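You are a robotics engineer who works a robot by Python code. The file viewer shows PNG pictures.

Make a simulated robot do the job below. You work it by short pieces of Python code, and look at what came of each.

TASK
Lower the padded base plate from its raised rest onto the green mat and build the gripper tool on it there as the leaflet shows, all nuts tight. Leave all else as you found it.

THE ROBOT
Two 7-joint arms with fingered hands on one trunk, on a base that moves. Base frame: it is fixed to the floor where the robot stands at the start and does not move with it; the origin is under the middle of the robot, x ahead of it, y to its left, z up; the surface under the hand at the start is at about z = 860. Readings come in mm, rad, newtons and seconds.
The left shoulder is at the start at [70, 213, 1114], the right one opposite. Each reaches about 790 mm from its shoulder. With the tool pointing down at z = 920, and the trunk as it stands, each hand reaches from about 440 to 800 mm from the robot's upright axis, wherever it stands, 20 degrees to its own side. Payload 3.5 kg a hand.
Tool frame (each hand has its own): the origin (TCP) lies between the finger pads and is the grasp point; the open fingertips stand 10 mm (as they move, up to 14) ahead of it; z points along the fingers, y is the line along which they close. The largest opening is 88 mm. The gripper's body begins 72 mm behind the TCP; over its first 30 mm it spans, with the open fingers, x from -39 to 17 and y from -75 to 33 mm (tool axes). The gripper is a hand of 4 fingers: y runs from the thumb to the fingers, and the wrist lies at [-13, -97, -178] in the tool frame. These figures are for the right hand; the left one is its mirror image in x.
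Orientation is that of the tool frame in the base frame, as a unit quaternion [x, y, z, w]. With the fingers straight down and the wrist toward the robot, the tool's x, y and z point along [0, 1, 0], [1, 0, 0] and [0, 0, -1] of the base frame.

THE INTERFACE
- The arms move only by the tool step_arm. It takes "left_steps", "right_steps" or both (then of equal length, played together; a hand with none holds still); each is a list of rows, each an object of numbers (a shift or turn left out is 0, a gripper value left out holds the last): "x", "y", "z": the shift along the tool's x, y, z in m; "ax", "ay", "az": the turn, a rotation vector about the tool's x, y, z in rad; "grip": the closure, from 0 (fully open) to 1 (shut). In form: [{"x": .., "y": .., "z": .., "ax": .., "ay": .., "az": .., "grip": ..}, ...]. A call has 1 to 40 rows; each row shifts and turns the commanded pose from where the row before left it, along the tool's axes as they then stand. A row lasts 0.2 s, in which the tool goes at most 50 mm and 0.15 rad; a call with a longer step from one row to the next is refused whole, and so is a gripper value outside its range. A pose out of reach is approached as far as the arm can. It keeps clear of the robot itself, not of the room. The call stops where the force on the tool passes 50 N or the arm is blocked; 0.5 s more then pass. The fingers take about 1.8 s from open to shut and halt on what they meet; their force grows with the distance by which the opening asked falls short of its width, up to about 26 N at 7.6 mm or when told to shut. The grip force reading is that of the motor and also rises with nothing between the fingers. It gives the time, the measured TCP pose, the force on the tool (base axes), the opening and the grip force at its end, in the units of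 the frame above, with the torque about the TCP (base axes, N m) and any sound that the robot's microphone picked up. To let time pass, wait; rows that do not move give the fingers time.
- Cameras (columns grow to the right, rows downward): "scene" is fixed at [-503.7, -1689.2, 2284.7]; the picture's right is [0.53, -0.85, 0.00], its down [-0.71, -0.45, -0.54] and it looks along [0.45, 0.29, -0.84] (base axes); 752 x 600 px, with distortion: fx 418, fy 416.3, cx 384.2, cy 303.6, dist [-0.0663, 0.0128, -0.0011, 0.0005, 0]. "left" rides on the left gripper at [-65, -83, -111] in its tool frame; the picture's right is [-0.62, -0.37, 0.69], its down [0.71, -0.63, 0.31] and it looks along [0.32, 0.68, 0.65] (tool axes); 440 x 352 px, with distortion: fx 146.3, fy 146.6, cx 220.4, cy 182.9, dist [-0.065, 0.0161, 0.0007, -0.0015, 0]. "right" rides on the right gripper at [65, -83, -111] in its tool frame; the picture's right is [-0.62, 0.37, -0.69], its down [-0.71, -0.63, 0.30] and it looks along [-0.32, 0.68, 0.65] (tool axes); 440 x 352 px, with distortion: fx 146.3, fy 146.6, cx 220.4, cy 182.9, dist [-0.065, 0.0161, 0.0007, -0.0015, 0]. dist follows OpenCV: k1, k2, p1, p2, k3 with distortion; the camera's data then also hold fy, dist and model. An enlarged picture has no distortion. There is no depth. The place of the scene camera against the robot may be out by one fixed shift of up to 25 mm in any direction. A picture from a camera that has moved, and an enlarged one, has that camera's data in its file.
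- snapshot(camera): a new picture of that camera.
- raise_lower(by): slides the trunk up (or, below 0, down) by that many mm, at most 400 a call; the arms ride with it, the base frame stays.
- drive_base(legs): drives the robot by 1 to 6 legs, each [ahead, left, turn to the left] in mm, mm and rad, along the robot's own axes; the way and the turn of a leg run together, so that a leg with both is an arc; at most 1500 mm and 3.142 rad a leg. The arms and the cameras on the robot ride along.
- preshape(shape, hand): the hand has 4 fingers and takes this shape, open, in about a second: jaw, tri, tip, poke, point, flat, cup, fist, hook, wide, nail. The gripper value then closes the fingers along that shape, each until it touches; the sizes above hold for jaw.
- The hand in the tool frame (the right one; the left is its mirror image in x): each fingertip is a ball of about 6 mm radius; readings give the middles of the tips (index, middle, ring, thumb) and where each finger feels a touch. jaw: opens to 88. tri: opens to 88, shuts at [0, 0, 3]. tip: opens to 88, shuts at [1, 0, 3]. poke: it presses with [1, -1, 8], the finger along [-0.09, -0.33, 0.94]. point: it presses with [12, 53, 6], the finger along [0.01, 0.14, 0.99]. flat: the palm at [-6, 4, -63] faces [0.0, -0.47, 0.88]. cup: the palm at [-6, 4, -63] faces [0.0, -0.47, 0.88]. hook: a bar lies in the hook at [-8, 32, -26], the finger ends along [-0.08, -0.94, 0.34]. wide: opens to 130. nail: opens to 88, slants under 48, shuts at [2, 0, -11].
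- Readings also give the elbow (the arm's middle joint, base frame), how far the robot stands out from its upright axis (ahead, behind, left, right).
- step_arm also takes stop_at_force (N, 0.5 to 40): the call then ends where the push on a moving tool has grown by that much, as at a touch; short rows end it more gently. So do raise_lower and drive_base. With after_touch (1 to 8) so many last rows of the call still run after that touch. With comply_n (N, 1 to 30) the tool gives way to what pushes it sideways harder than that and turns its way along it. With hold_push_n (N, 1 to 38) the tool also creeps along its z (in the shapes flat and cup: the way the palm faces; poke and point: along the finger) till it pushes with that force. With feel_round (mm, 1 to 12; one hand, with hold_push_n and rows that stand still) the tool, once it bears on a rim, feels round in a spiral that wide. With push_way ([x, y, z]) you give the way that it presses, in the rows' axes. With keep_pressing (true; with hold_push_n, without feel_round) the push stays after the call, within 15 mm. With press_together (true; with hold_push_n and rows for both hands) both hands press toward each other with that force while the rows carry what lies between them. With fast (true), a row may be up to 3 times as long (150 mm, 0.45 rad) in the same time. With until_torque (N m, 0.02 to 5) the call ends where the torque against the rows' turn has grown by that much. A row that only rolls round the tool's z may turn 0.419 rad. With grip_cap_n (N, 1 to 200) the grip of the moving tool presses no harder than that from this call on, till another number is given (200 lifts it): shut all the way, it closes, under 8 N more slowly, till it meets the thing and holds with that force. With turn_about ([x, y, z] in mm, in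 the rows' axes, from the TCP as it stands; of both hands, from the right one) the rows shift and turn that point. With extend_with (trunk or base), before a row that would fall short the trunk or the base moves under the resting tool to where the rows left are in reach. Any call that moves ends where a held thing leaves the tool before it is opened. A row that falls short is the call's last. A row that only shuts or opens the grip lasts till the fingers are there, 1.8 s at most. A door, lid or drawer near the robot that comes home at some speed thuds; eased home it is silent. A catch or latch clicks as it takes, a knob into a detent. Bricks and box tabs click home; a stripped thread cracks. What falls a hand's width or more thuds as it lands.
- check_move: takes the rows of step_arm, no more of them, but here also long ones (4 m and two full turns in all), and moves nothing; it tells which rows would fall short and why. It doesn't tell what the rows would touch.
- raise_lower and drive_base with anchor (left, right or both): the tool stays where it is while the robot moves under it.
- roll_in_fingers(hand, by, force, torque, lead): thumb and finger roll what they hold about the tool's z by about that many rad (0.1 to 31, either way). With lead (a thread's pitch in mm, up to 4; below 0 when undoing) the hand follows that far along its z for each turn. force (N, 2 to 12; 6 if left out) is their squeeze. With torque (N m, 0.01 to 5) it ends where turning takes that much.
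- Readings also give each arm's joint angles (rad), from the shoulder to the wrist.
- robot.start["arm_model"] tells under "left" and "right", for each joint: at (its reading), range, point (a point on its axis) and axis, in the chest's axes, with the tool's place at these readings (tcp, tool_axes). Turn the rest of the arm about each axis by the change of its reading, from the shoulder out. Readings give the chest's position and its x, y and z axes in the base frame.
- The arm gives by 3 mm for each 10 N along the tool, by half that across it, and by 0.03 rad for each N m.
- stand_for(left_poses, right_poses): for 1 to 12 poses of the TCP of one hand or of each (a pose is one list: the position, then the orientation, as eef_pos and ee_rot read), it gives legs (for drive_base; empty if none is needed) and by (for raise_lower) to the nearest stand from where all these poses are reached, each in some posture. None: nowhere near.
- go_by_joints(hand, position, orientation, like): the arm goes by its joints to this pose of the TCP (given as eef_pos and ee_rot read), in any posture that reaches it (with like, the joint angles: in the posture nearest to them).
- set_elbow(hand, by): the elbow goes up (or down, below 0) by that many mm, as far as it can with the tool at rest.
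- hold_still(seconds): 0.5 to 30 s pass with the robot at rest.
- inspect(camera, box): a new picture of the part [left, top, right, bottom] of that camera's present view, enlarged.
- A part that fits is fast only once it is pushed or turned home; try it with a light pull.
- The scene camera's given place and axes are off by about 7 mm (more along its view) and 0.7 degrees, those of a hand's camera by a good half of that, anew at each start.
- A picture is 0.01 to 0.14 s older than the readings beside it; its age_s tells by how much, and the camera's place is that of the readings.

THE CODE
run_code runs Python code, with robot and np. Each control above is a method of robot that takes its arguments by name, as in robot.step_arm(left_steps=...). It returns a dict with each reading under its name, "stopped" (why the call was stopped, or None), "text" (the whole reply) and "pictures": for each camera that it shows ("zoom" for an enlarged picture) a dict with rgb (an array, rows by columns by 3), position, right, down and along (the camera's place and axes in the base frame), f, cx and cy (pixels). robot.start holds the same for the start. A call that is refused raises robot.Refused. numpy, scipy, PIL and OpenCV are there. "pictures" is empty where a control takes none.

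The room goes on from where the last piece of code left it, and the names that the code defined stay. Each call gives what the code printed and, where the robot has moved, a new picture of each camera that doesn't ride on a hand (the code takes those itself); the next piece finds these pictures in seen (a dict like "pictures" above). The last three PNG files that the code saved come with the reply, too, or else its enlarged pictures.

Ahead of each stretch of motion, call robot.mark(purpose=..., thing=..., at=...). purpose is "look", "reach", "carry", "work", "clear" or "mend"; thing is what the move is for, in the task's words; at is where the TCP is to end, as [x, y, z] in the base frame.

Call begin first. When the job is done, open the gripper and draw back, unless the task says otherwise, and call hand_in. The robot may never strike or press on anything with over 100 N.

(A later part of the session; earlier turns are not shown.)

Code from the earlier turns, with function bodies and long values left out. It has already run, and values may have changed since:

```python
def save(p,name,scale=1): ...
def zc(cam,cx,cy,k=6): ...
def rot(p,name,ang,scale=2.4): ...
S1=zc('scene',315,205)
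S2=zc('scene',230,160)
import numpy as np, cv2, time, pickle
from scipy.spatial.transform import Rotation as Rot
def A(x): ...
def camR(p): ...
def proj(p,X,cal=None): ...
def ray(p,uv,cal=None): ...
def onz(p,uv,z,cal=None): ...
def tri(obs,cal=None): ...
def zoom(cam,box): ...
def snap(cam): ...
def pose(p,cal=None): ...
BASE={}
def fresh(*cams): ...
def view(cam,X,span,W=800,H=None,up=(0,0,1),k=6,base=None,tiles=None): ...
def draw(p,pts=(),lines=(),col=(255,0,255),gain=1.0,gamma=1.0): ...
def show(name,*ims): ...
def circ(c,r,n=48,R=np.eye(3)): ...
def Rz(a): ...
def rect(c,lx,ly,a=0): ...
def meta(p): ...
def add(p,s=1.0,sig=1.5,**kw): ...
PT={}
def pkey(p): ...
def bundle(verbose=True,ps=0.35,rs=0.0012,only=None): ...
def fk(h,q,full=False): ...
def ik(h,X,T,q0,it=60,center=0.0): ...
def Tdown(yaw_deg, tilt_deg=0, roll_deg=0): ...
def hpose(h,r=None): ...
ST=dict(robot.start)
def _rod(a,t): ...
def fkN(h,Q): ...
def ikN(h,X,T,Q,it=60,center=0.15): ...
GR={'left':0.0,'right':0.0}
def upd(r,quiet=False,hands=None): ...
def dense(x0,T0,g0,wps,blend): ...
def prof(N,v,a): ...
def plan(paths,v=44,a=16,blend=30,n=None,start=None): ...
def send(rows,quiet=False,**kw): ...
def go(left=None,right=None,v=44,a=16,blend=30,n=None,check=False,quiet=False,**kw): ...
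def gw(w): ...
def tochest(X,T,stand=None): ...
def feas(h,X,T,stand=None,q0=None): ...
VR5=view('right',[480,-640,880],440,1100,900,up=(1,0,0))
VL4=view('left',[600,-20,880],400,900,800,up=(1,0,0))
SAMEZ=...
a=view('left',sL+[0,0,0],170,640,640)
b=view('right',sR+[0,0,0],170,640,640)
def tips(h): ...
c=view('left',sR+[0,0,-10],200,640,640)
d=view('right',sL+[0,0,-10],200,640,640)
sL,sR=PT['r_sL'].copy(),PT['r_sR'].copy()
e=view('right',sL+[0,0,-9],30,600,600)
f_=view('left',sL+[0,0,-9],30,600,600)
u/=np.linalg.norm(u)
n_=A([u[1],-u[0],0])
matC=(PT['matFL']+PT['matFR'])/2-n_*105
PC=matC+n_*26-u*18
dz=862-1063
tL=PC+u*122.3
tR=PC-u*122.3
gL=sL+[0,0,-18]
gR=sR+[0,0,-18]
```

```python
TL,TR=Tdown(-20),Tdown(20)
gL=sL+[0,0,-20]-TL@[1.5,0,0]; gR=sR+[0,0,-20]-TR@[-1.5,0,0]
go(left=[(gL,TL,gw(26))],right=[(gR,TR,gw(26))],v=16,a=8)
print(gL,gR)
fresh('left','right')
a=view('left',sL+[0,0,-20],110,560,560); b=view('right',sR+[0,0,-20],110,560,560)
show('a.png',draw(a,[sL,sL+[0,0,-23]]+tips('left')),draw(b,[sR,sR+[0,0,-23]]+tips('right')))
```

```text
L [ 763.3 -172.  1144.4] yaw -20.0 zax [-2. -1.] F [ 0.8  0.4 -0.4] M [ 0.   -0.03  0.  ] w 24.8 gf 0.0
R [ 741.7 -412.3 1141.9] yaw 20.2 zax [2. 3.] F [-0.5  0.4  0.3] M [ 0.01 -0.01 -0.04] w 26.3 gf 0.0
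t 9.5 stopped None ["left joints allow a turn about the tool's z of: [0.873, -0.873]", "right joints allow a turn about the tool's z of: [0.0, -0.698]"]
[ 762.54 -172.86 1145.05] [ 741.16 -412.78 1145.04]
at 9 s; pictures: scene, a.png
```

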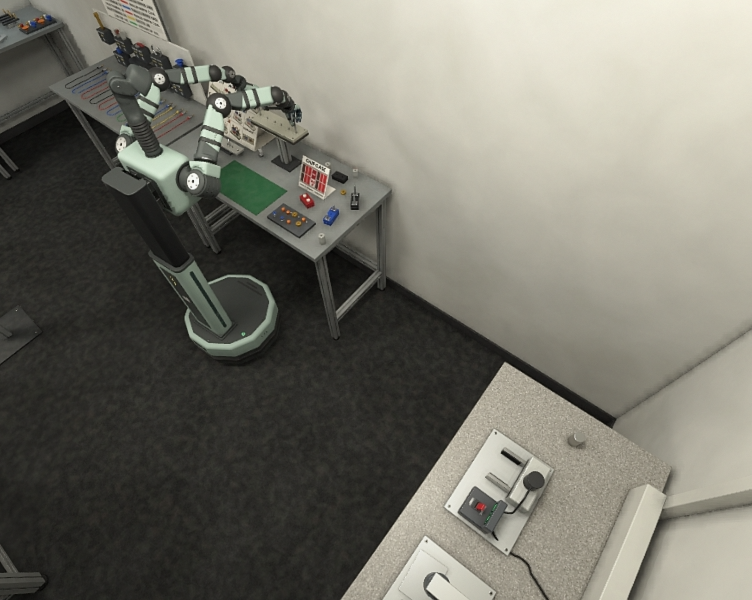

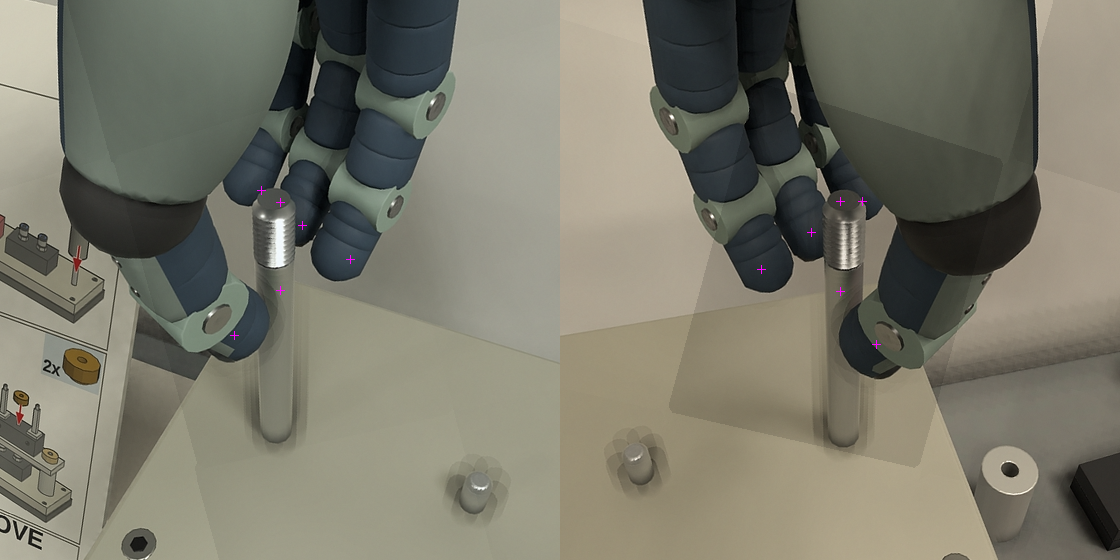

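```python
r=robot.snapshot(camera='right'); print(r.keys(), r['text'])
for h,s in (('left',-1),('right',1)):
    x,T=hpose(h); print(h,T.T@(A(BASE[h]['position'])-x), (T.T@camR(BASE[h])).T.round(4).tolist())
add(a,r_sL=(274,202),r_NL=(139,543),r_p1=(478,482)); add(b,r_sR=(847-560,205),r_p4=(636-560,454),sp2=(1010-560,469))
robot.mark(purpose='reach',thing='base plate',at=[float(v) for v in gL])
r=send({'left':[{'grip':1.0}],'right':[{'grip':1.0}]},grip_cap_n=200)
print(r['text'])
fresh('left','right')
a=view('left',sL+[0,0,-20],110,560,560); b=view('right',sR+[0,0,-20],110,560,560)
show('a.png',draw(a,[sL,sL+[0,0,-23]]+tips('left')),draw(b,[sR,sR+[0,0,-23]]+tips('right')))
```

```text
dict_keys(['stopped', 'text', 'taken', 'pictures']) taken
left [ -64.13  -84.57 -110.6 ] [[-0.6186, -0.3683, 0.6941], [0.7161, -0.6277, 0.3052], [0.3233, 0.6858, 0.652]]
right [  65.31  -84.91 -111.63] [[-0.6189, 0.3707, -0.6925], [-0.7163, -0.6281, 0.3039], [-0.3223, 0.6841, 0.6543]]
L [ 762.3 -171.  1143. ] yaw -20.0 zax [-2. -1.] F [-4.2  1.   0.6] M [0.02 0.02 0.01] w 0.0 gf 25.9
R [ 741.3 -411.4 1141.5] yaw 20.2 zax [3. 5.] F [-2.5  2.1  0.9] M [-0.01 -0.05 -0.03] w 0.0 gf 26.6
t 11.4 stopped None ['left_mean force: [-0.36, -0.39, -0.11]', 'left_touch: [[-1.5, 6.3, -9.6], [6.1, 5.2, -0.1], -, [-0.5, 0.9, 1.1]]', 'right_mean force: [-0.61, 0.47, 0.0]', 'right_touch: [[-0.7, 2.8, -11.2], [-5.1, 4.9, 3.9], -, [-0.4, -2.7, 0.9]]', "left joints allow a turn about the tool's z of: [0.873, -0.873]", "right joints allow a turn about the tool's z of: [0.0, -0.698]"]
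time: 11.4
left_eef_pos: [762.3, -171.0, 1143.0]
left_ee_rot: [0.819, 0.573, -0.001, 0.0]
left_ft_force: [-4.2, 1.0, 0.6]
left_mean force: [-0.36, -0.39, -0.11]
left_moment: [0.02, 0.02, 0.01]
left_grip_width: 0.0
left_gripper_force: 25.9
left_shape: jaw
left_fingertips: [[-5.5, -0.4, 2.3], [9.3, 2.2, 2.3], [22.2, -1.7, 0.5], [-0.3, -2.4, 0.2]]
left_touch: [[-1.5, 6.3, -9.6], [6.1, 5.2, -0.1], -, [-0.5, 0.9, 1.1]]
left_joint angles: [2.285, 0.068, 0.564, 1.162, 0.408, -0.489, -0.49]
left_elbow: [409.2, -25.9, 1398.3]
right_eef_pos: [741.3, -411.4, 1141.5]
right_ee_rot: [0.572, 0.82, 0.003, 0.0]
right_ft_force: [-2.5, 2.1, 0.9]
right_mean force: [-0.61, 0.47, 0.0]
right_moment: [-0.01, -0.05, -0.03]
right_grip_width: 0.0
right_gripper_force: 26.6
right_shape: jaw
right_fingertips: [[3.7, -3.2, 1.5], [-5.4, 7.7, 3.0], [-22.8, -0.9, 1.2], [-0.1, -5.1, 1.7]]
right_touch: [[-0.7, 2.8, -11.2], [-5.1, 4.9, 3.9], -, [-0.4, -2.7, 0.9]]
right_joint angles: [2.306, -0.297, -0.672, 1.267, -0.941, -0.227, 0.272]
right_elbow: [397.6, -389.3, 1399.4]
left joints allow a turn about the tool's z of: [0.873, -0.873]
right joints allow a turn about the tool's z of: [0.0, -0.698]
trunk travel left (down, up): [-787.0, 53.0]
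robot x, y, heading: [98.5, -241.4, 0.001]
stands out: [703.0, 265.0, 288.0, 294.0]
chest position: [104.7, -243.5, 1223.1]
chest axes: [[1.0, 0.0003, -0.0032], [-0.0003, 1.0, -0.0002], [0.0032, 0.0002, 1.0]]
at 11 s; pictures: scene, a.png
```

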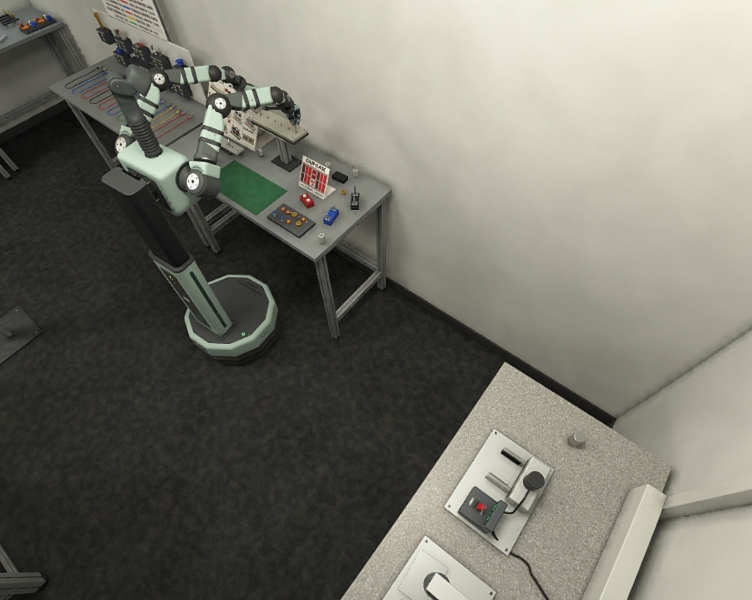

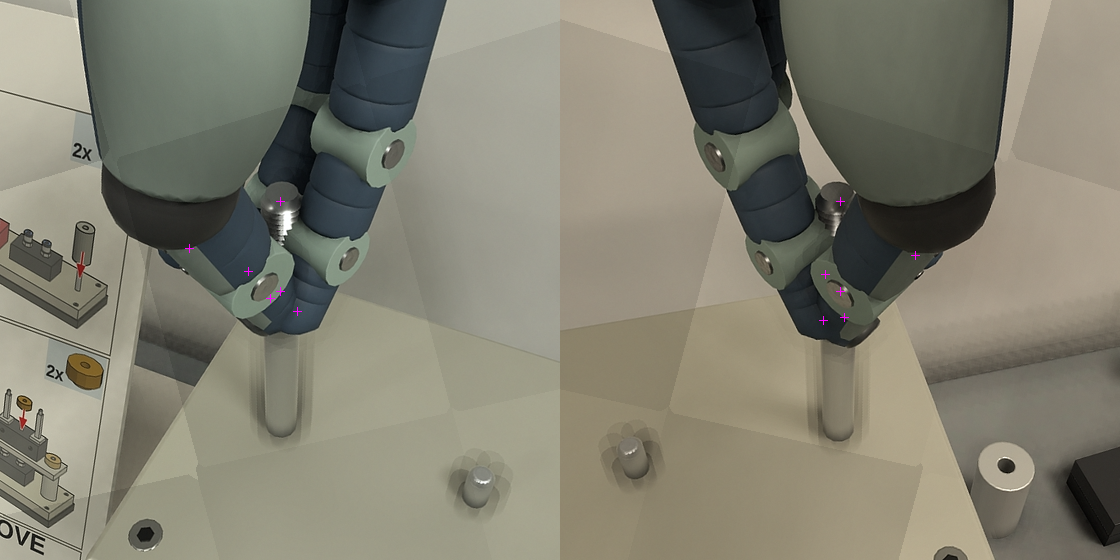

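```python
def campose_check():
    for h in ('left','right'):
        x,T=hpose(h); print(h,T.T@(A(BASE[h]['position'])-x))
campose_check()
robot.mark(purpose='carry',thing='base plate',at=[float(v) for v in tL])
xl,_=hpose('left'); xr,_=hpose('right')
r=go(left=[(xl+[0,0,16],)],right=[(xr+[0,0,16],)],v=5,a=3)
print(ST['left_fingertips'],ST['right_fingertips'])
fresh()
a=view('left',sL+[0,0,-4],110,500,500); b=view('right',sR+[0,0,-4],110,500,500)
campose_check()
show('a.png',draw(a,[sL+[0,0,16]]+tips('left')),draw(b,[sR+[0,0,16]]+tips('right')),view('scene',[750,-293,1110],400,600,500))
```

```text
left [ -65.64  -83.54 -110.  ]
right [  65.4   -84.32 -112.39]
L [ 761.6 -171.6 1159.4] yaw -20.1 zax [-0. -3.] F [-0.4 -0.6  0.8] M [0.   0.03 0.04] w 0.0 gf 25.8
R [ 745.  -411.  1158.6] yaw 20.2 zax [9. 3.] F [ 2.9  1.9 -0.3] M [0.   0.01 0.03] w 0.0 gf 26.3
t 13.6 stopped None ['right_touch: [-, [-8.6, 2.8, 1.3], -, -]', "left joints allow a turn about the tool's z of: [0.873, -0.873]", "right joints allow a turn about the tool's z of: [0.0, -0.524]"]
[[-4.7, -2.8, 1.4], [7.5, 0.0, 1.4], [23.1, 2.3, 0.4], [0.3, 0.9, 0.1]] [[5.1, -5.6, 0.2], [-11.2, 1.5, 3.2], [-22.9, -1.5, 0.4], [-2.4, 13.0, -5.5]]
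left [ -66.61  -83.87 -111.36]
right [  64.94  -86.85 -112.8 ]
at 22 s; pictures: scene, a.png
```

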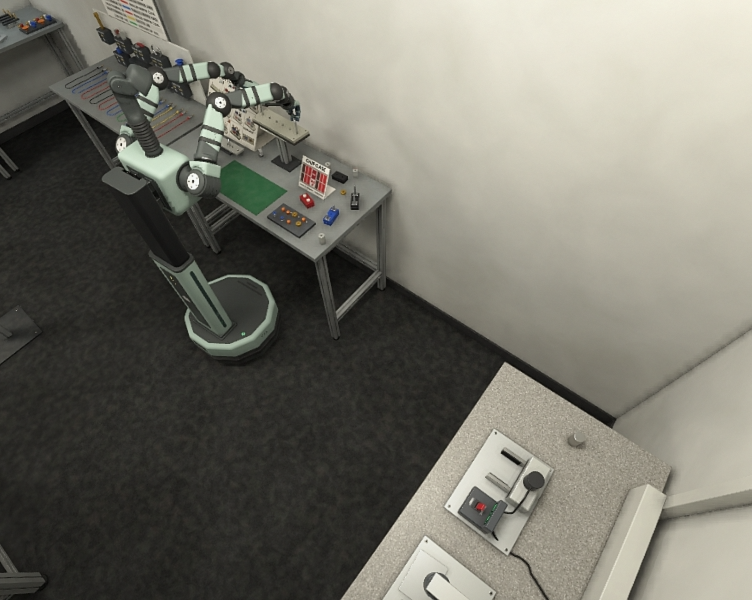

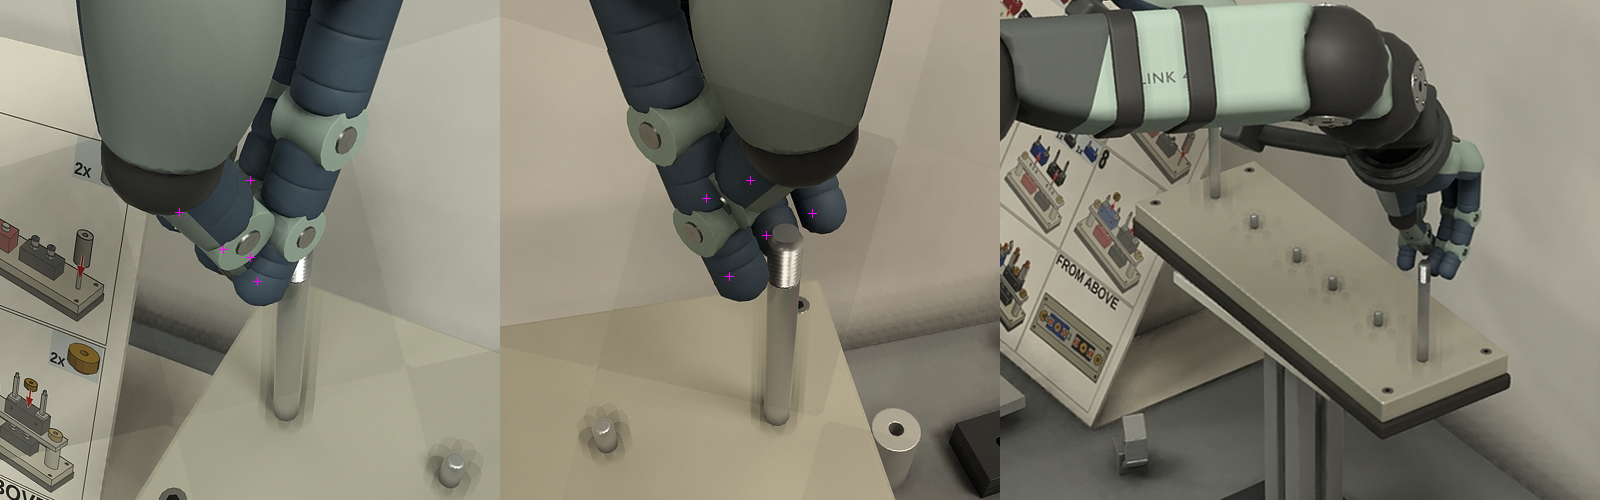

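```python
robot.mark(purpose='mend',thing='base plate',at=[763,-130,1195])
xl,_=hpose('left'); xr,_=hpose('right')
TL,TR=Tdown(-5,0,-30),Tdown(-5,0,30)
print(feas('left',[763,-169,1085],TL),'\n',feas('right',[741,-416,1085],TR),'\n',feas('left',[532,-127,885],TL),'\n',feas('right',[510,-374,885],TR))
hl=A([765,-128,1190]); hr=A([739,-457,1190])
LP=[(xl+[0,0,28],None,1.0),(hl,TL,0.6)]; RP=[(xr+[0,0,28],None,1.0),(hr,TR,0.6)]
P=go(left=LP+[([763,-169,1085],),([763,-169,1110],),([640,-180,1105],),([532,-127,960],),([532,-127,885],)],right=RP+[([741,-416,1085],),([741,-416,1110],),([618,-427,1105],),([510,-374,960],),([510,-374,885],)],check=True)
```

```text
err 0 margin 0.85 q [ 1.96  0.45  1.02  1.27  0.49 -0.23 -0.41] elbow [ 435.   77. 1315.] 
 err 0 margin 0.92 q [ 2.05  0.73  0.98  1.49  0.55 -0.11 -0.4 ] elbow [ 391. -632. 1318.] 
 err 0 margin 0.37 q [ 1.95  0.49  0.15  2.14 -0.47  0.55 -0.55] elbow [ 428.  106. 1293.] 
 err 0 margin 0.25 q [ 1.92  0.55  0.13  2.27 -0.53  0.76 -0.58] elbow [ 421. -606. 1283.]
20 rows every row is in reach
left fingertips at the last pose, as now bent (base frame): [[531.0, -132.0, 886.0], [535.0, -121.0, 880.0], [538.0, -107.0, 874.0], [535.0, -126.0, 885.0]]
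right fingertips at the last pose, as now bent (base frame): [[499.0, -371.0, 888.0], [506.0, -384.0, 877.0], [501.0, -395.0, 873.0], [516.0, -381.0, 889.0]]
at 23 s; pictures: scene
```

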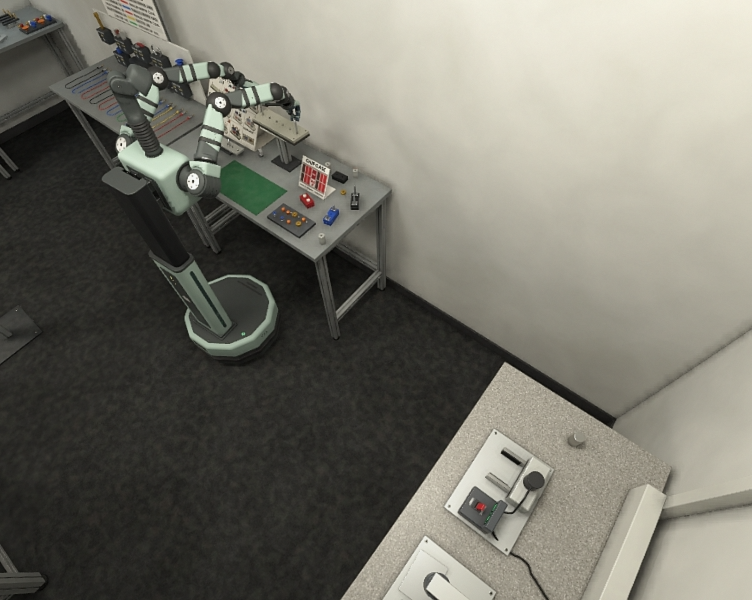

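```python
go(left=LP,right=RP,v=30,a=12,blend=14)
upd(robot.preshape(shape='wide',hand='left'),True); upd(robot.preshape(shape='wide',hand='right')); GR['left']=GR['right']=0.0
print(ST['left_fingertips'],ST['right_fingertips'],ST['right_joint angles'])
fresh(); campose_check()
a=view('left',[763,-190,1100],230,700,700); b=view('right',[741,-395,1100],230,700,700)
pts=[PT[k] for k in PT if k.startswith('r_')]
show('a.png',draw(a,pts+tips('left')),draw(b,pts+tips('right')))
```

```text
L [ 764.7 -129.4 1193. ] yaw -5.1 zax [ -41. -491.] F [ 1.2 -0.7  1.2] M [-0.01  0.01  0.04] w 33.7 gf 0.0
R [ 735.4 -456.4 1189.2] yaw -4.7 zax [ 33. 498.] F [0.3 0.2 0.2] M [ 0.   -0.01 -0.01] w 31.2 gf 0.0
t 27.7 stopped None ["left joints allow a turn about the tool's z of: [1.047, -1.222]", "right joints allow a turn about the tool's z of: [1.571, -0.873]"]
L [ 766.6 -128.4 1191.8] yaw -5.1 zax [ -41. -491.] F [ 0.1 -0.3 -0.1] M [0.02 0.01 0.  ] w 129.4 gf 0.0
R [ 735.5 -456.4 1189.2] yaw -4.5 zax [ 31. 499.] F [-0.9  0.   0.9] M [0.   0.01 0.03] w 128.7 gf 0.1
t 29.5 stopped None []
[[-5.5, 71.3, -12.6], [9.6, 70.5, -12.1], [22.6, 70.9, -13.5], [-0.1, -70.4, -13.3]] [[4.6, 69.3, -12.1], [-9.1, 67.7, -8.9], [-23.5, 67.9, -12.6], [-1.9, -70.4, -11.7]] [2.423, -0.005, -0.55, 1.321, -0.948, -0.257, 0.648]
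left [ -64.82  -83.82 -109.67]
right [  65.07  -84.55 -112.92]
at 29 s; pictures: scene, a.png
```

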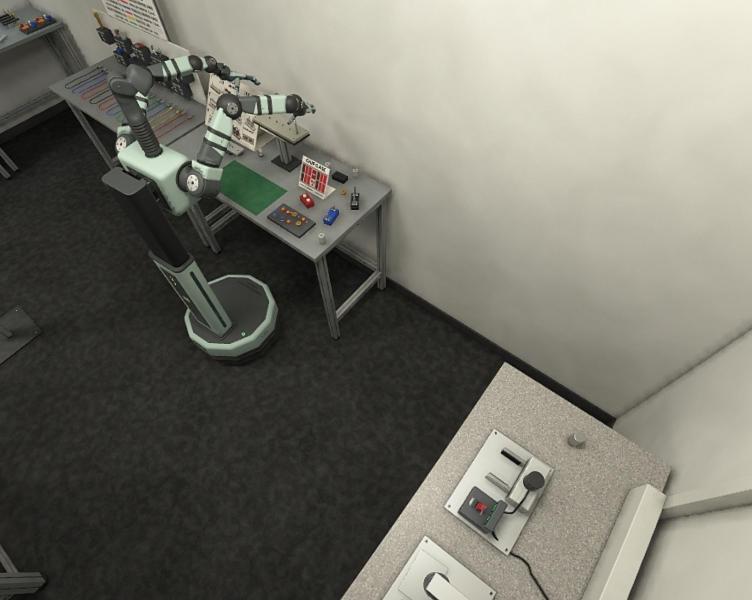

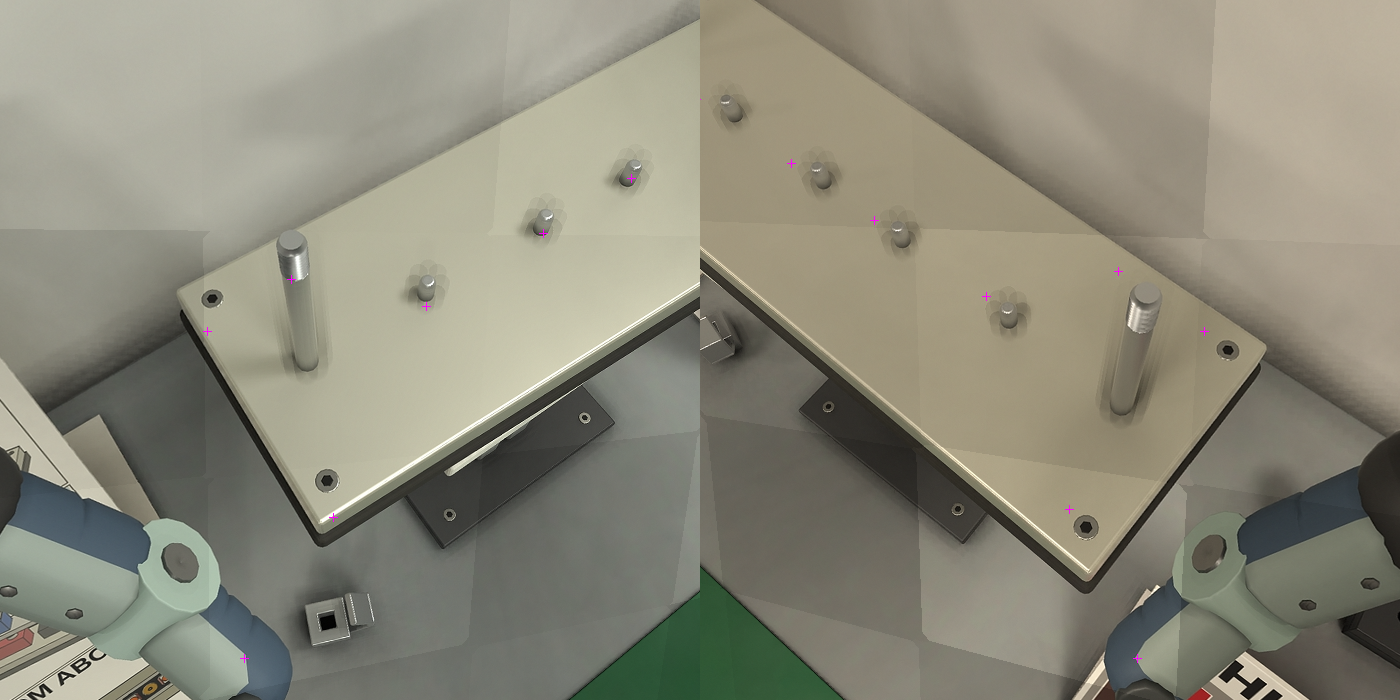

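```python
add(a,restNL=(450,515),restNR=(585,418),hook2=(327,620),q_p1=(428,281),q_p2=(546,215),q_p3=(635,166))
add(b,restNL=(828-700,406),restNR=(958-700,509),q_p1=(727-700,101),q_p2=(818-700,169),q_p3=(897-700,227))
bundle(only=('q_','mat','r_N'))
zt=PT['r_NL'][2]
qs=dict(NL=onz(a,(327,481),zt),FL=onz(a,(212,298),zt),NR=onz(b,(1086-700,527),zt),FR=onz(b,(1227-700,350),zt),sL=onz(a,(292,240),PT['r_sL'][2]),sR=onz(b,(1146-700,294),PT['r_sL'][2]))
print(qs)
QC=(qs['NL']+qs['FL']+qs['NR']+qs['FR'])/4; uq=qs['NL']+qs['FL']-qs['NR']-qs['FR']; print(np.linalg.norm(uq)/2); uq/=np.linalg.norm(uq); qyaw=np.degrees(np.arctan2(-uq[0],uq[1])); print(QC,qyaw)
TL,TR=Tdown(qyaw,0,-30),Tdown(qyaw,0,30)
gL=QC+uq*123+[0,0,-6]; gR=QC-uq*123+[0,0,-6]
print(gL,gR)
```

```text
scene [  4.79 -13.33   4.84] [ 2.91 -1.35 -3.46] +- [3.32 3.72 3.82] [1.71 1.37 1.45]
left [ 1.04 -1.34  1.81] [ 0.7  -0.98 -0.93] +- [1.05 0.94 1.34] [1.54 1.73 1.63]
right [-0.06 -0.53  2.69] [5.07 0.19 5.85] +- [1.01 0.94 1.4 ] [1.55 1.37 1.48]
rms 0.5211434923870804 [(1.6, 'right', 'r_p4'), (1.6, 'left', 'r_p4'), (1.5, 'left', 'r_p1'), (1.1, 'right', 'r_p1')]
r_NL [ 726.78 -152.   1089.79] +- [1.18 0.9  1.34]
r_NR [ 702.27 -426.71 1089.89] +- [1.19 0.9  1.34]
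matFL [620.31 -40.4  862.74] +- [1.28 1.12 1.6 ]
matFR [ 584.25 -438.52  862.74] +- [1.29 1.02 1.59]
q_p1 [ 766.92 -228.3  1097.76] +- [1.26 1.09 1.17]
q_p2 [ 760.34 -279.9  1097.28] +- [1.25 1.1  1.14]
q_p3 [ 754.71 -321.22 1097.86] +- [1.24 1.1  1.14]
{'NL': array([ 736.45, -158.72, 1089.79]), 'FL': array([ 813.81, -168.7 , 1089.79]), 'NR': array([ 700.92, -433.37, 1089.79]), 'FR': array([ 778.21, -443.19, 1089.79]), 'sL': array([ 772.89, -179.49, 1163.36]), 'sR': array([ 741.51, -422.13, 1163.36])}
276.86380288478114
[ 757.35 -300.99 1089.79] -7.379248765430228
[ 773.15 -179.01 1083.79] [ 741.55 -422.98 1083.79]
at 29 s; pictures: none, as the robot has not moved
```

```python
robot.mark(purpose='reach',thing='base plate',at=[float(v) for v in gL])
go(left=[(gL-TL[:,2]*60,TL,0.1),(gL,TL,0.12)],right=[(gR-TR[:,2]*60,TR,0.1),(gR,TR,0.12)],v=24,a=9,blend=20)
print(ST['left_fingertips'],ST['right_fingertips'])
for h in ('left','right'):
    print(h,[((t-QC)@Rz(np.radians(qyaw))).round(1).tolist() for t in tips(h)])
fresh(); campose_check()
show('a.png',view('scene',[750,-400,1110],260,600,500),view('left',gL,220,500,500),view('right',gR,220,500,500))
```

```text
L [ 770.9 -180.  1082.2] yaw -7.2 zax [ -64. -499.] F [-0.4  1.1 -0.4] M [-0.01 -0.02  0.02] w 114.9 gf 0.1
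R [ 741.9 -422.4 1083.7] yaw -7.6 zax [ 66. 497.] F [0.2 0.3 0. ] M [0.   0.01 0.01] w 113.9 gf 0.0
t 31.6 stopped None ["left joints allow a turn about the tool's z of: [1.047, -1.222]", "right joints allow a turn about the tool's z of: [1.745, -1.047]"]
[[-5.7, 60.8, -6.1], [10.2, 63.4, -4.2], [23.1, 62.3, -8.2], [0.1, -62.3, -5.1]] [[5.1, 62.2, -5.6], [-9.0, 63.6, -4.7], [-23.7, 63.9, -7.9], [-0.1, -63.6, -5.8]]
left [[58.7, 120.1, 0.5], [61.3, 132.9, -9.2], [60.1, 146.1, -12.2], [-64.4, 124.1, -3.1]]
right [[62.5, -121.0, 1.3], [63.8, -132.8, -6.6], [64.1, -147.1, -11.2], [-63.3, -125.1, -1.1]]
left [ -65.82  -81.25 -111.97]
right [  63.27  -86.35 -112.25]
at 32 s; pictures: scene, a.png
```

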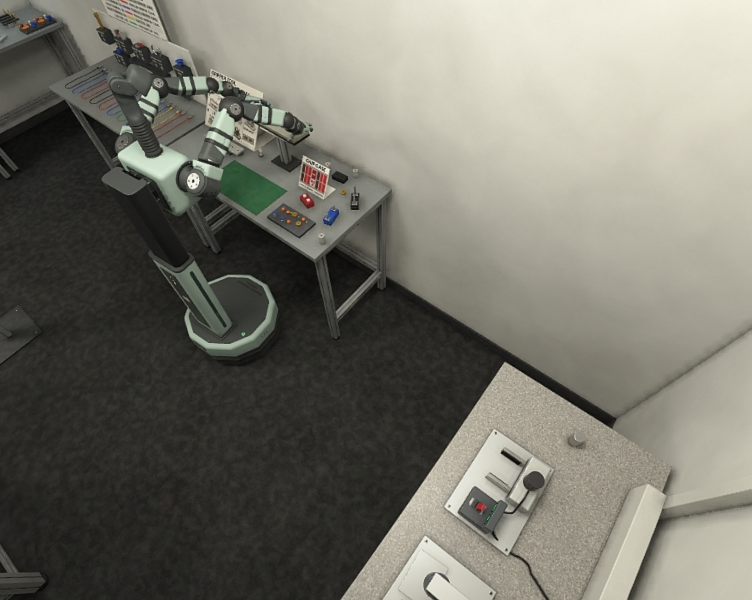

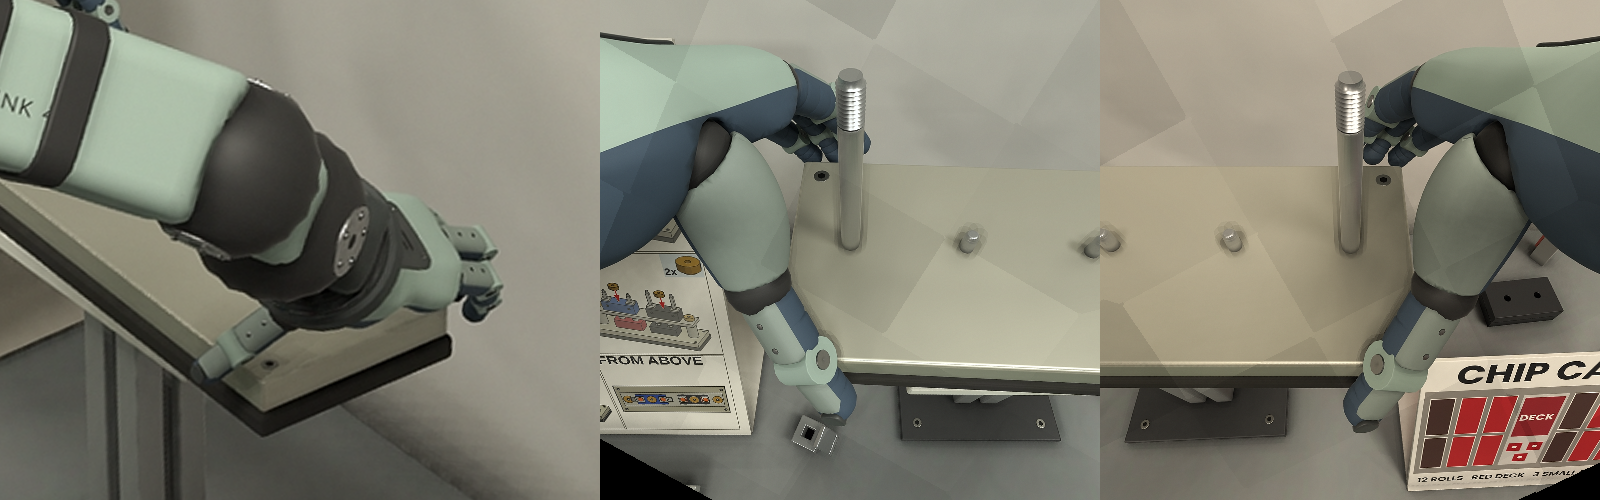

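```python
gL2=gL-uq*3+[0,0,-3.5]; gR2=gR+uq*3+[0,0,-3.5]
go(left=[(gL2,TL,0.17)],right=[(gR2,TR,0.17)],v=4,a=3,quiet=True)
r=send({'left':[{'grip':1.0}],'right':[{'grip':1.0}]},grip_cap_n=24)
for h in ('left','right'):
    print(h,[((t-QC)@Rz(np.radians(qyaw))).round(1).tolist() for t in tips(h)])
```

```text
L [ 773.4 -182.2 1083.9] yaw -7.2 zax [ -59. -497.] F [-0.6  1.3  0.9] M [ 0.01 -0.11 -0.07] w 100.1 gf 24.1
R [ 741.4 -422.  1081.5] yaw -7.3 zax [ 66. 496.] F [-1.4 -1.5  0.2] M [ 0.04 -0.1   0.12] w 100.8 gf 24.3
t 34.2 stopped None ['left_mean force: [-0.22, 0.72, 0.38]', 'left_touch: [[-4.8, 50.2, -3.4], [9.2, 50.2, 1.0], [24.1, 52.0, -1.1], [0.0, -49.8, -4.8]]', 'right_mean force: [-0.45, -0.6, 0.56]', 'right_touch: [[4.6, 49.6, -4.1], [-9.1, 51.0, 1.9], [-22.6, 51.4, -2.9], [0.0, -50.0, -8.4]]', "left joints allow a turn about the tool's z of: [1.047, -1.222]", "right joints allow a turn about the tool's z of: [1.745, -1.047]"]
left [[54.0, 116.4, -1.0], [54.0, 127.5, -11.3], [55.9, 141.9, -15.2], [-53.6, 120.8, -5.3]]
right [[52.9, -118.2, -4.8], [52.3, -128.9, -12.9], [54.1, -142.9, -18.2], [-54.3, -122.5, -7.4]]
at 34 s; pictures: scene
```

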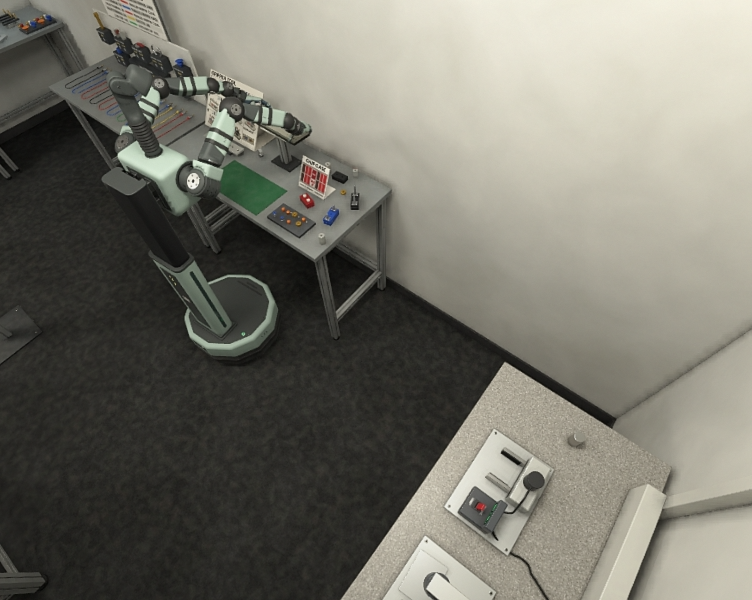

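```python
robot.mark(purpose='carry',thing='base plate',at=[float(v) for v in PC+u*120+[0,0,17]])
xl,_=hpose('left'); xr,_=hpose('right')
rows,_=plan({'left':[(xl+[0,0,16],)],'right':[(xr+[0,0,16],)]},v=6,a=3)
for h in rows: rows[h]+=[{},{}]
r=send(rows)
fresh(); campose_check()
for h in ('left','right'):
    print(h,[((t-QC)@Rz(np.radians(qyaw))).round(1).tolist() for t in tips(h)])
a=view('left',gL+[0,0,14],220,500,500); b=view('right',gR+[0,0,14],220,500,500)
pts=[q+[0,0,16] for q in qs.values()]
show('a.png',view('scene',[750,-400,1110],260,600,500),draw(a,pts),draw(b,pts))
```

```text
L [ 775.9 -182.1 1097.4] yaw -7.3 zax [ -67. -499.] F [ 1.7  2.3 -7. ] M [ 0.01  0.04 -0.04] w 96.1 gf 23.1
R [ 743.1 -422.7 1095.5] yaw -7.0 zax [ 61. 497.] F [-1.1 -2.5 -6.6] M [ 0.09 -0.1   0.27] w 97.8 gf 24.0
t 35.8 stopped None ['left_mean force: [0.6, 1.51, -7.03]', 'left_touch: [[-4.0, 49.7, -0.6], [10.3, 50.3, 1.6], [25.0, 52.1, -0.9], [1.0, -49.4, -4.1]]', 'right_mean force: [-0.92, -1.58, -6.49]', 'right_touch: [[5.5, 50.4, -3.2], [-9.8, 51.3, 2.4], [-24.6, 52.0, -2.4], [0.4, -49.5, -6.0]]', "left joints allow a turn about the tool's z of: [1.047, -1.222]", "right joints allow a turn about the tool's z of: [1.745, -1.047]"]
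left [ -65.34  -83.94 -111.67]
right [  65.04  -83.15 -112.03]
left [[56.9, 118.3, 10.1], [57.4, 128.1, 0.8], [58.4, 142.2, -2.2], [-51.0, 120.7, 7.4]]
right [[55.4, -118.3, 8.3], [55.0, -129.9, 0.4], [57.4, -143.9, -3.5], [-52.5, -123.2, 6.8]]
at 36 s; pictures: scene, a.png
```

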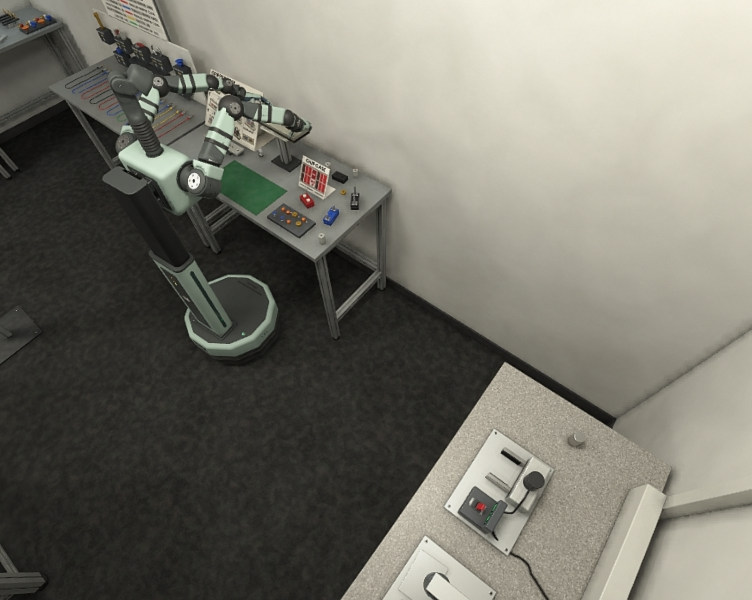

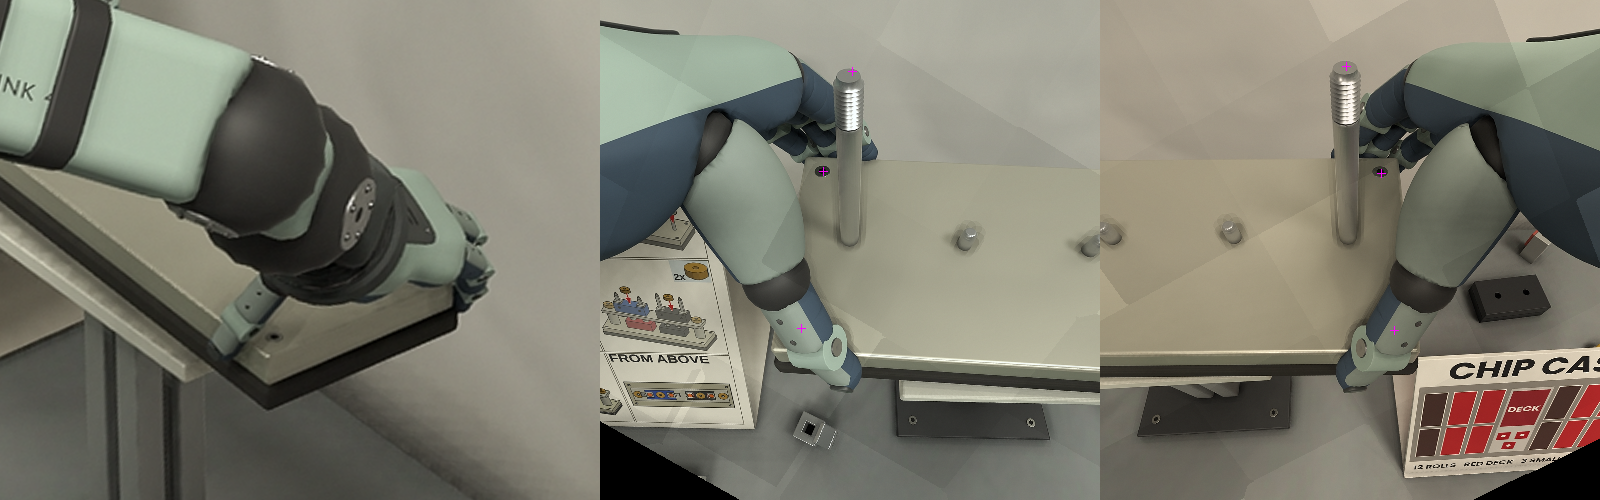

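```python
def rows_from(Xs,Rs):
    rr=[]
    for i in range(len(Xs)-1):
        d=Rs[i].T@(Xs[i+1]-Xs[i])/1000; rv=Rot.from_matrix(Rs[i].T@Rs[i+1]).as_rotvec()
        rr.append(dict(zip(['x','y','z','ax','ay','az'],[float(t) for t in np.concatenate([d,rv])])))
    return rr
def carry2(c0,R0,wps,**kw):
    _,P=plan({'left':wps},start={'left':(c0,R0)},**kw); Xs,Rs=P['left']; rows={}
    for h in ('left','right'):
        x,T=hpose(h); o=R0.T@(x-c0); To=R0.T@T
        rows[h]=rows_from([X+R@o for X,R in zip(Xs,Rs)],[R@To for R in Rs])
    return rows
c0=QC+[2,0,14]; R0=Rz(np.radians(qyaw)); myaw=np.degrees(np.arctan2(-u[0],u[1])); R1=Rz(np.radians(myaw))
c1=A([PC[0],PC[1],889.2+8])
rows=carry2(c0,R0,[(c0+[-60,6,8],),([590,-275,1105],),([c1[0],c1[1],1000],R1),(c1,R1)],v=30,a=7,blend=40)
print(len(rows['left']),robot.check_move(left_steps=rows['left'],right_steps=rows['right'])['text'][:200])
r=send(rows)
fresh(); 
a=view('left',c1+u*110,240,500,500); b=view('right',c1-u*110,240,500,500)
show('a.png',view('scene',c1,460,600,500),a,b)
```

```text
18 every row is in reach
left fingertips at the last pose, as now bent (base frame): [[587.0, -138.0, 893.0], [588.0, -127.0, 883.0], [590.0, -114.0, 881.0], [479.0, -124.0, 889.0]]
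right fingertips at t
L [ 550.1 -135.3 1024.3] yaw -5.8 zax [ -50. -505.] F [ 0.8 -0.4 -0.6] M [-0.03 -0.01 -0.02] w 22.5 gf 24.1
R [ 526.4 -377.7 1021.5] yaw -5.8 zax [ 58. 494.] F [-0.5  0.4 -0.4] M [ 0.02 -0.02  0.  ] w 27.1 gf 24.0
t 38.7 stopped stopped in row 13 (left hand): the held thing left the tool; the commanded pose is now the measured one ["left joints allow a turn about the tool's z of: [3.665, -4.014]", "right joints allow a turn about the tool's z of: [0.175, -3.665]", 'stopped in row 13 (left hand): the held thing left the tool; the commanded pose is now the measured one']
at 39 s; pictures: scene, a.png
```

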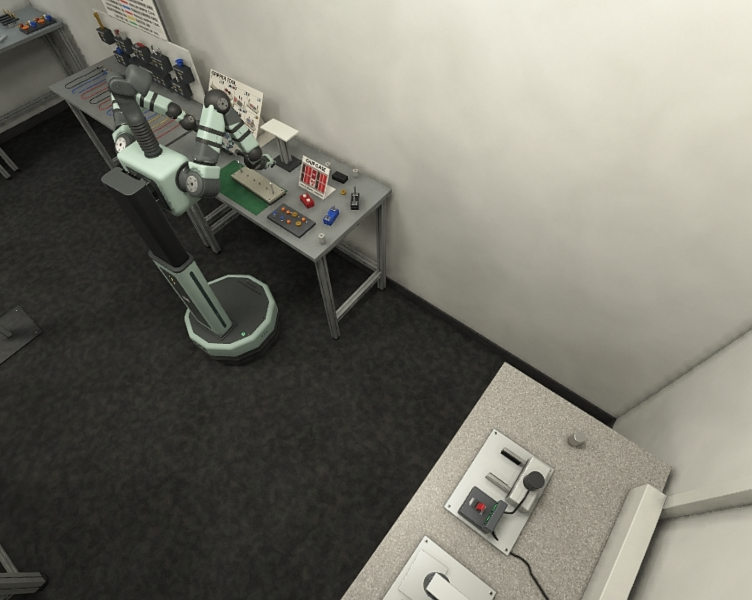

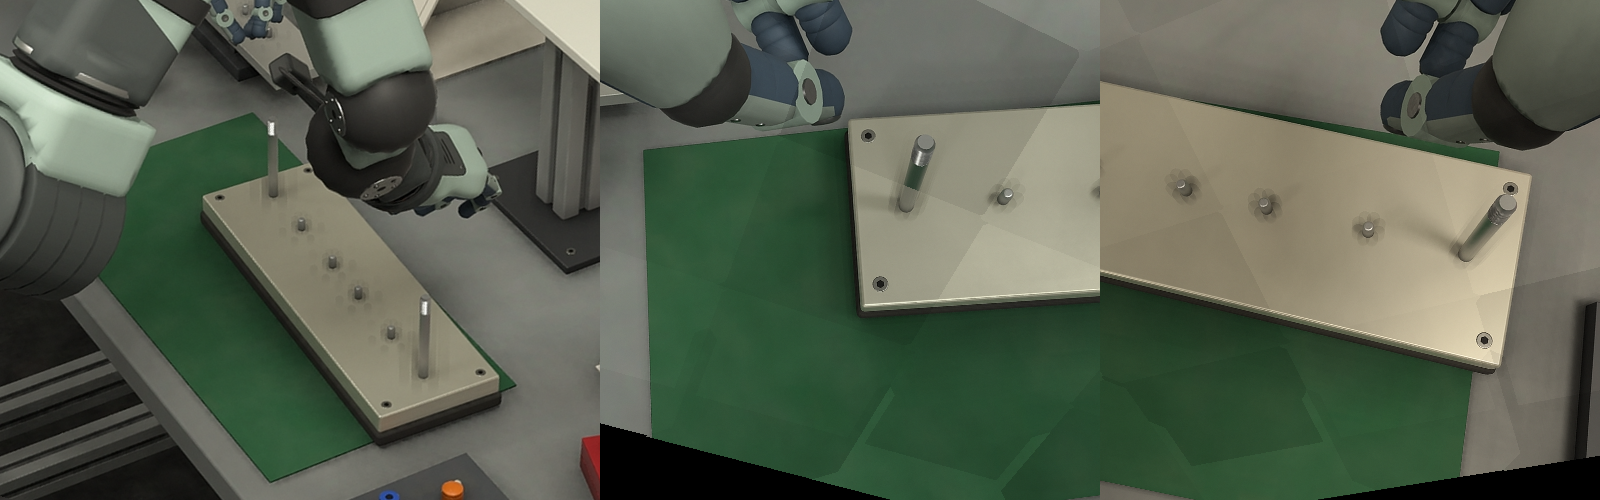

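```python
print([l for l in ST['text'].split('\n') if 'sound' in l or 'joint ang' in l or 'elbow' in l])
a=view('left',[540,-230,880],420,800,600,up=(1,0,0)); b=view('right',[530,-370,880],420,800,600,up=(1,0,0))
pts=[PT[k] for k in PT if k[:2] not in('r_','q_')]
show('a.png',draw(a,pts),draw(b,pts))
s=view('scene',[600,-300,880],700,1100,800); show('b.png',draw(s,pts))
```

```text
['left_joint angles: [2.286, 0.857, 0.618, 2.292, 0.3, 0.314, -0.325]', 'left_elbow: [340.9, 181.7, 1342.1]', 'right_joint angles: [2.485, -0.126, -0.342, 2.457, -0.853, 0.55, -0.044]', 'right_elbow: [370.1, -429.1, 1440.7]']
at 39 s; pictures: a.png, b.png
```

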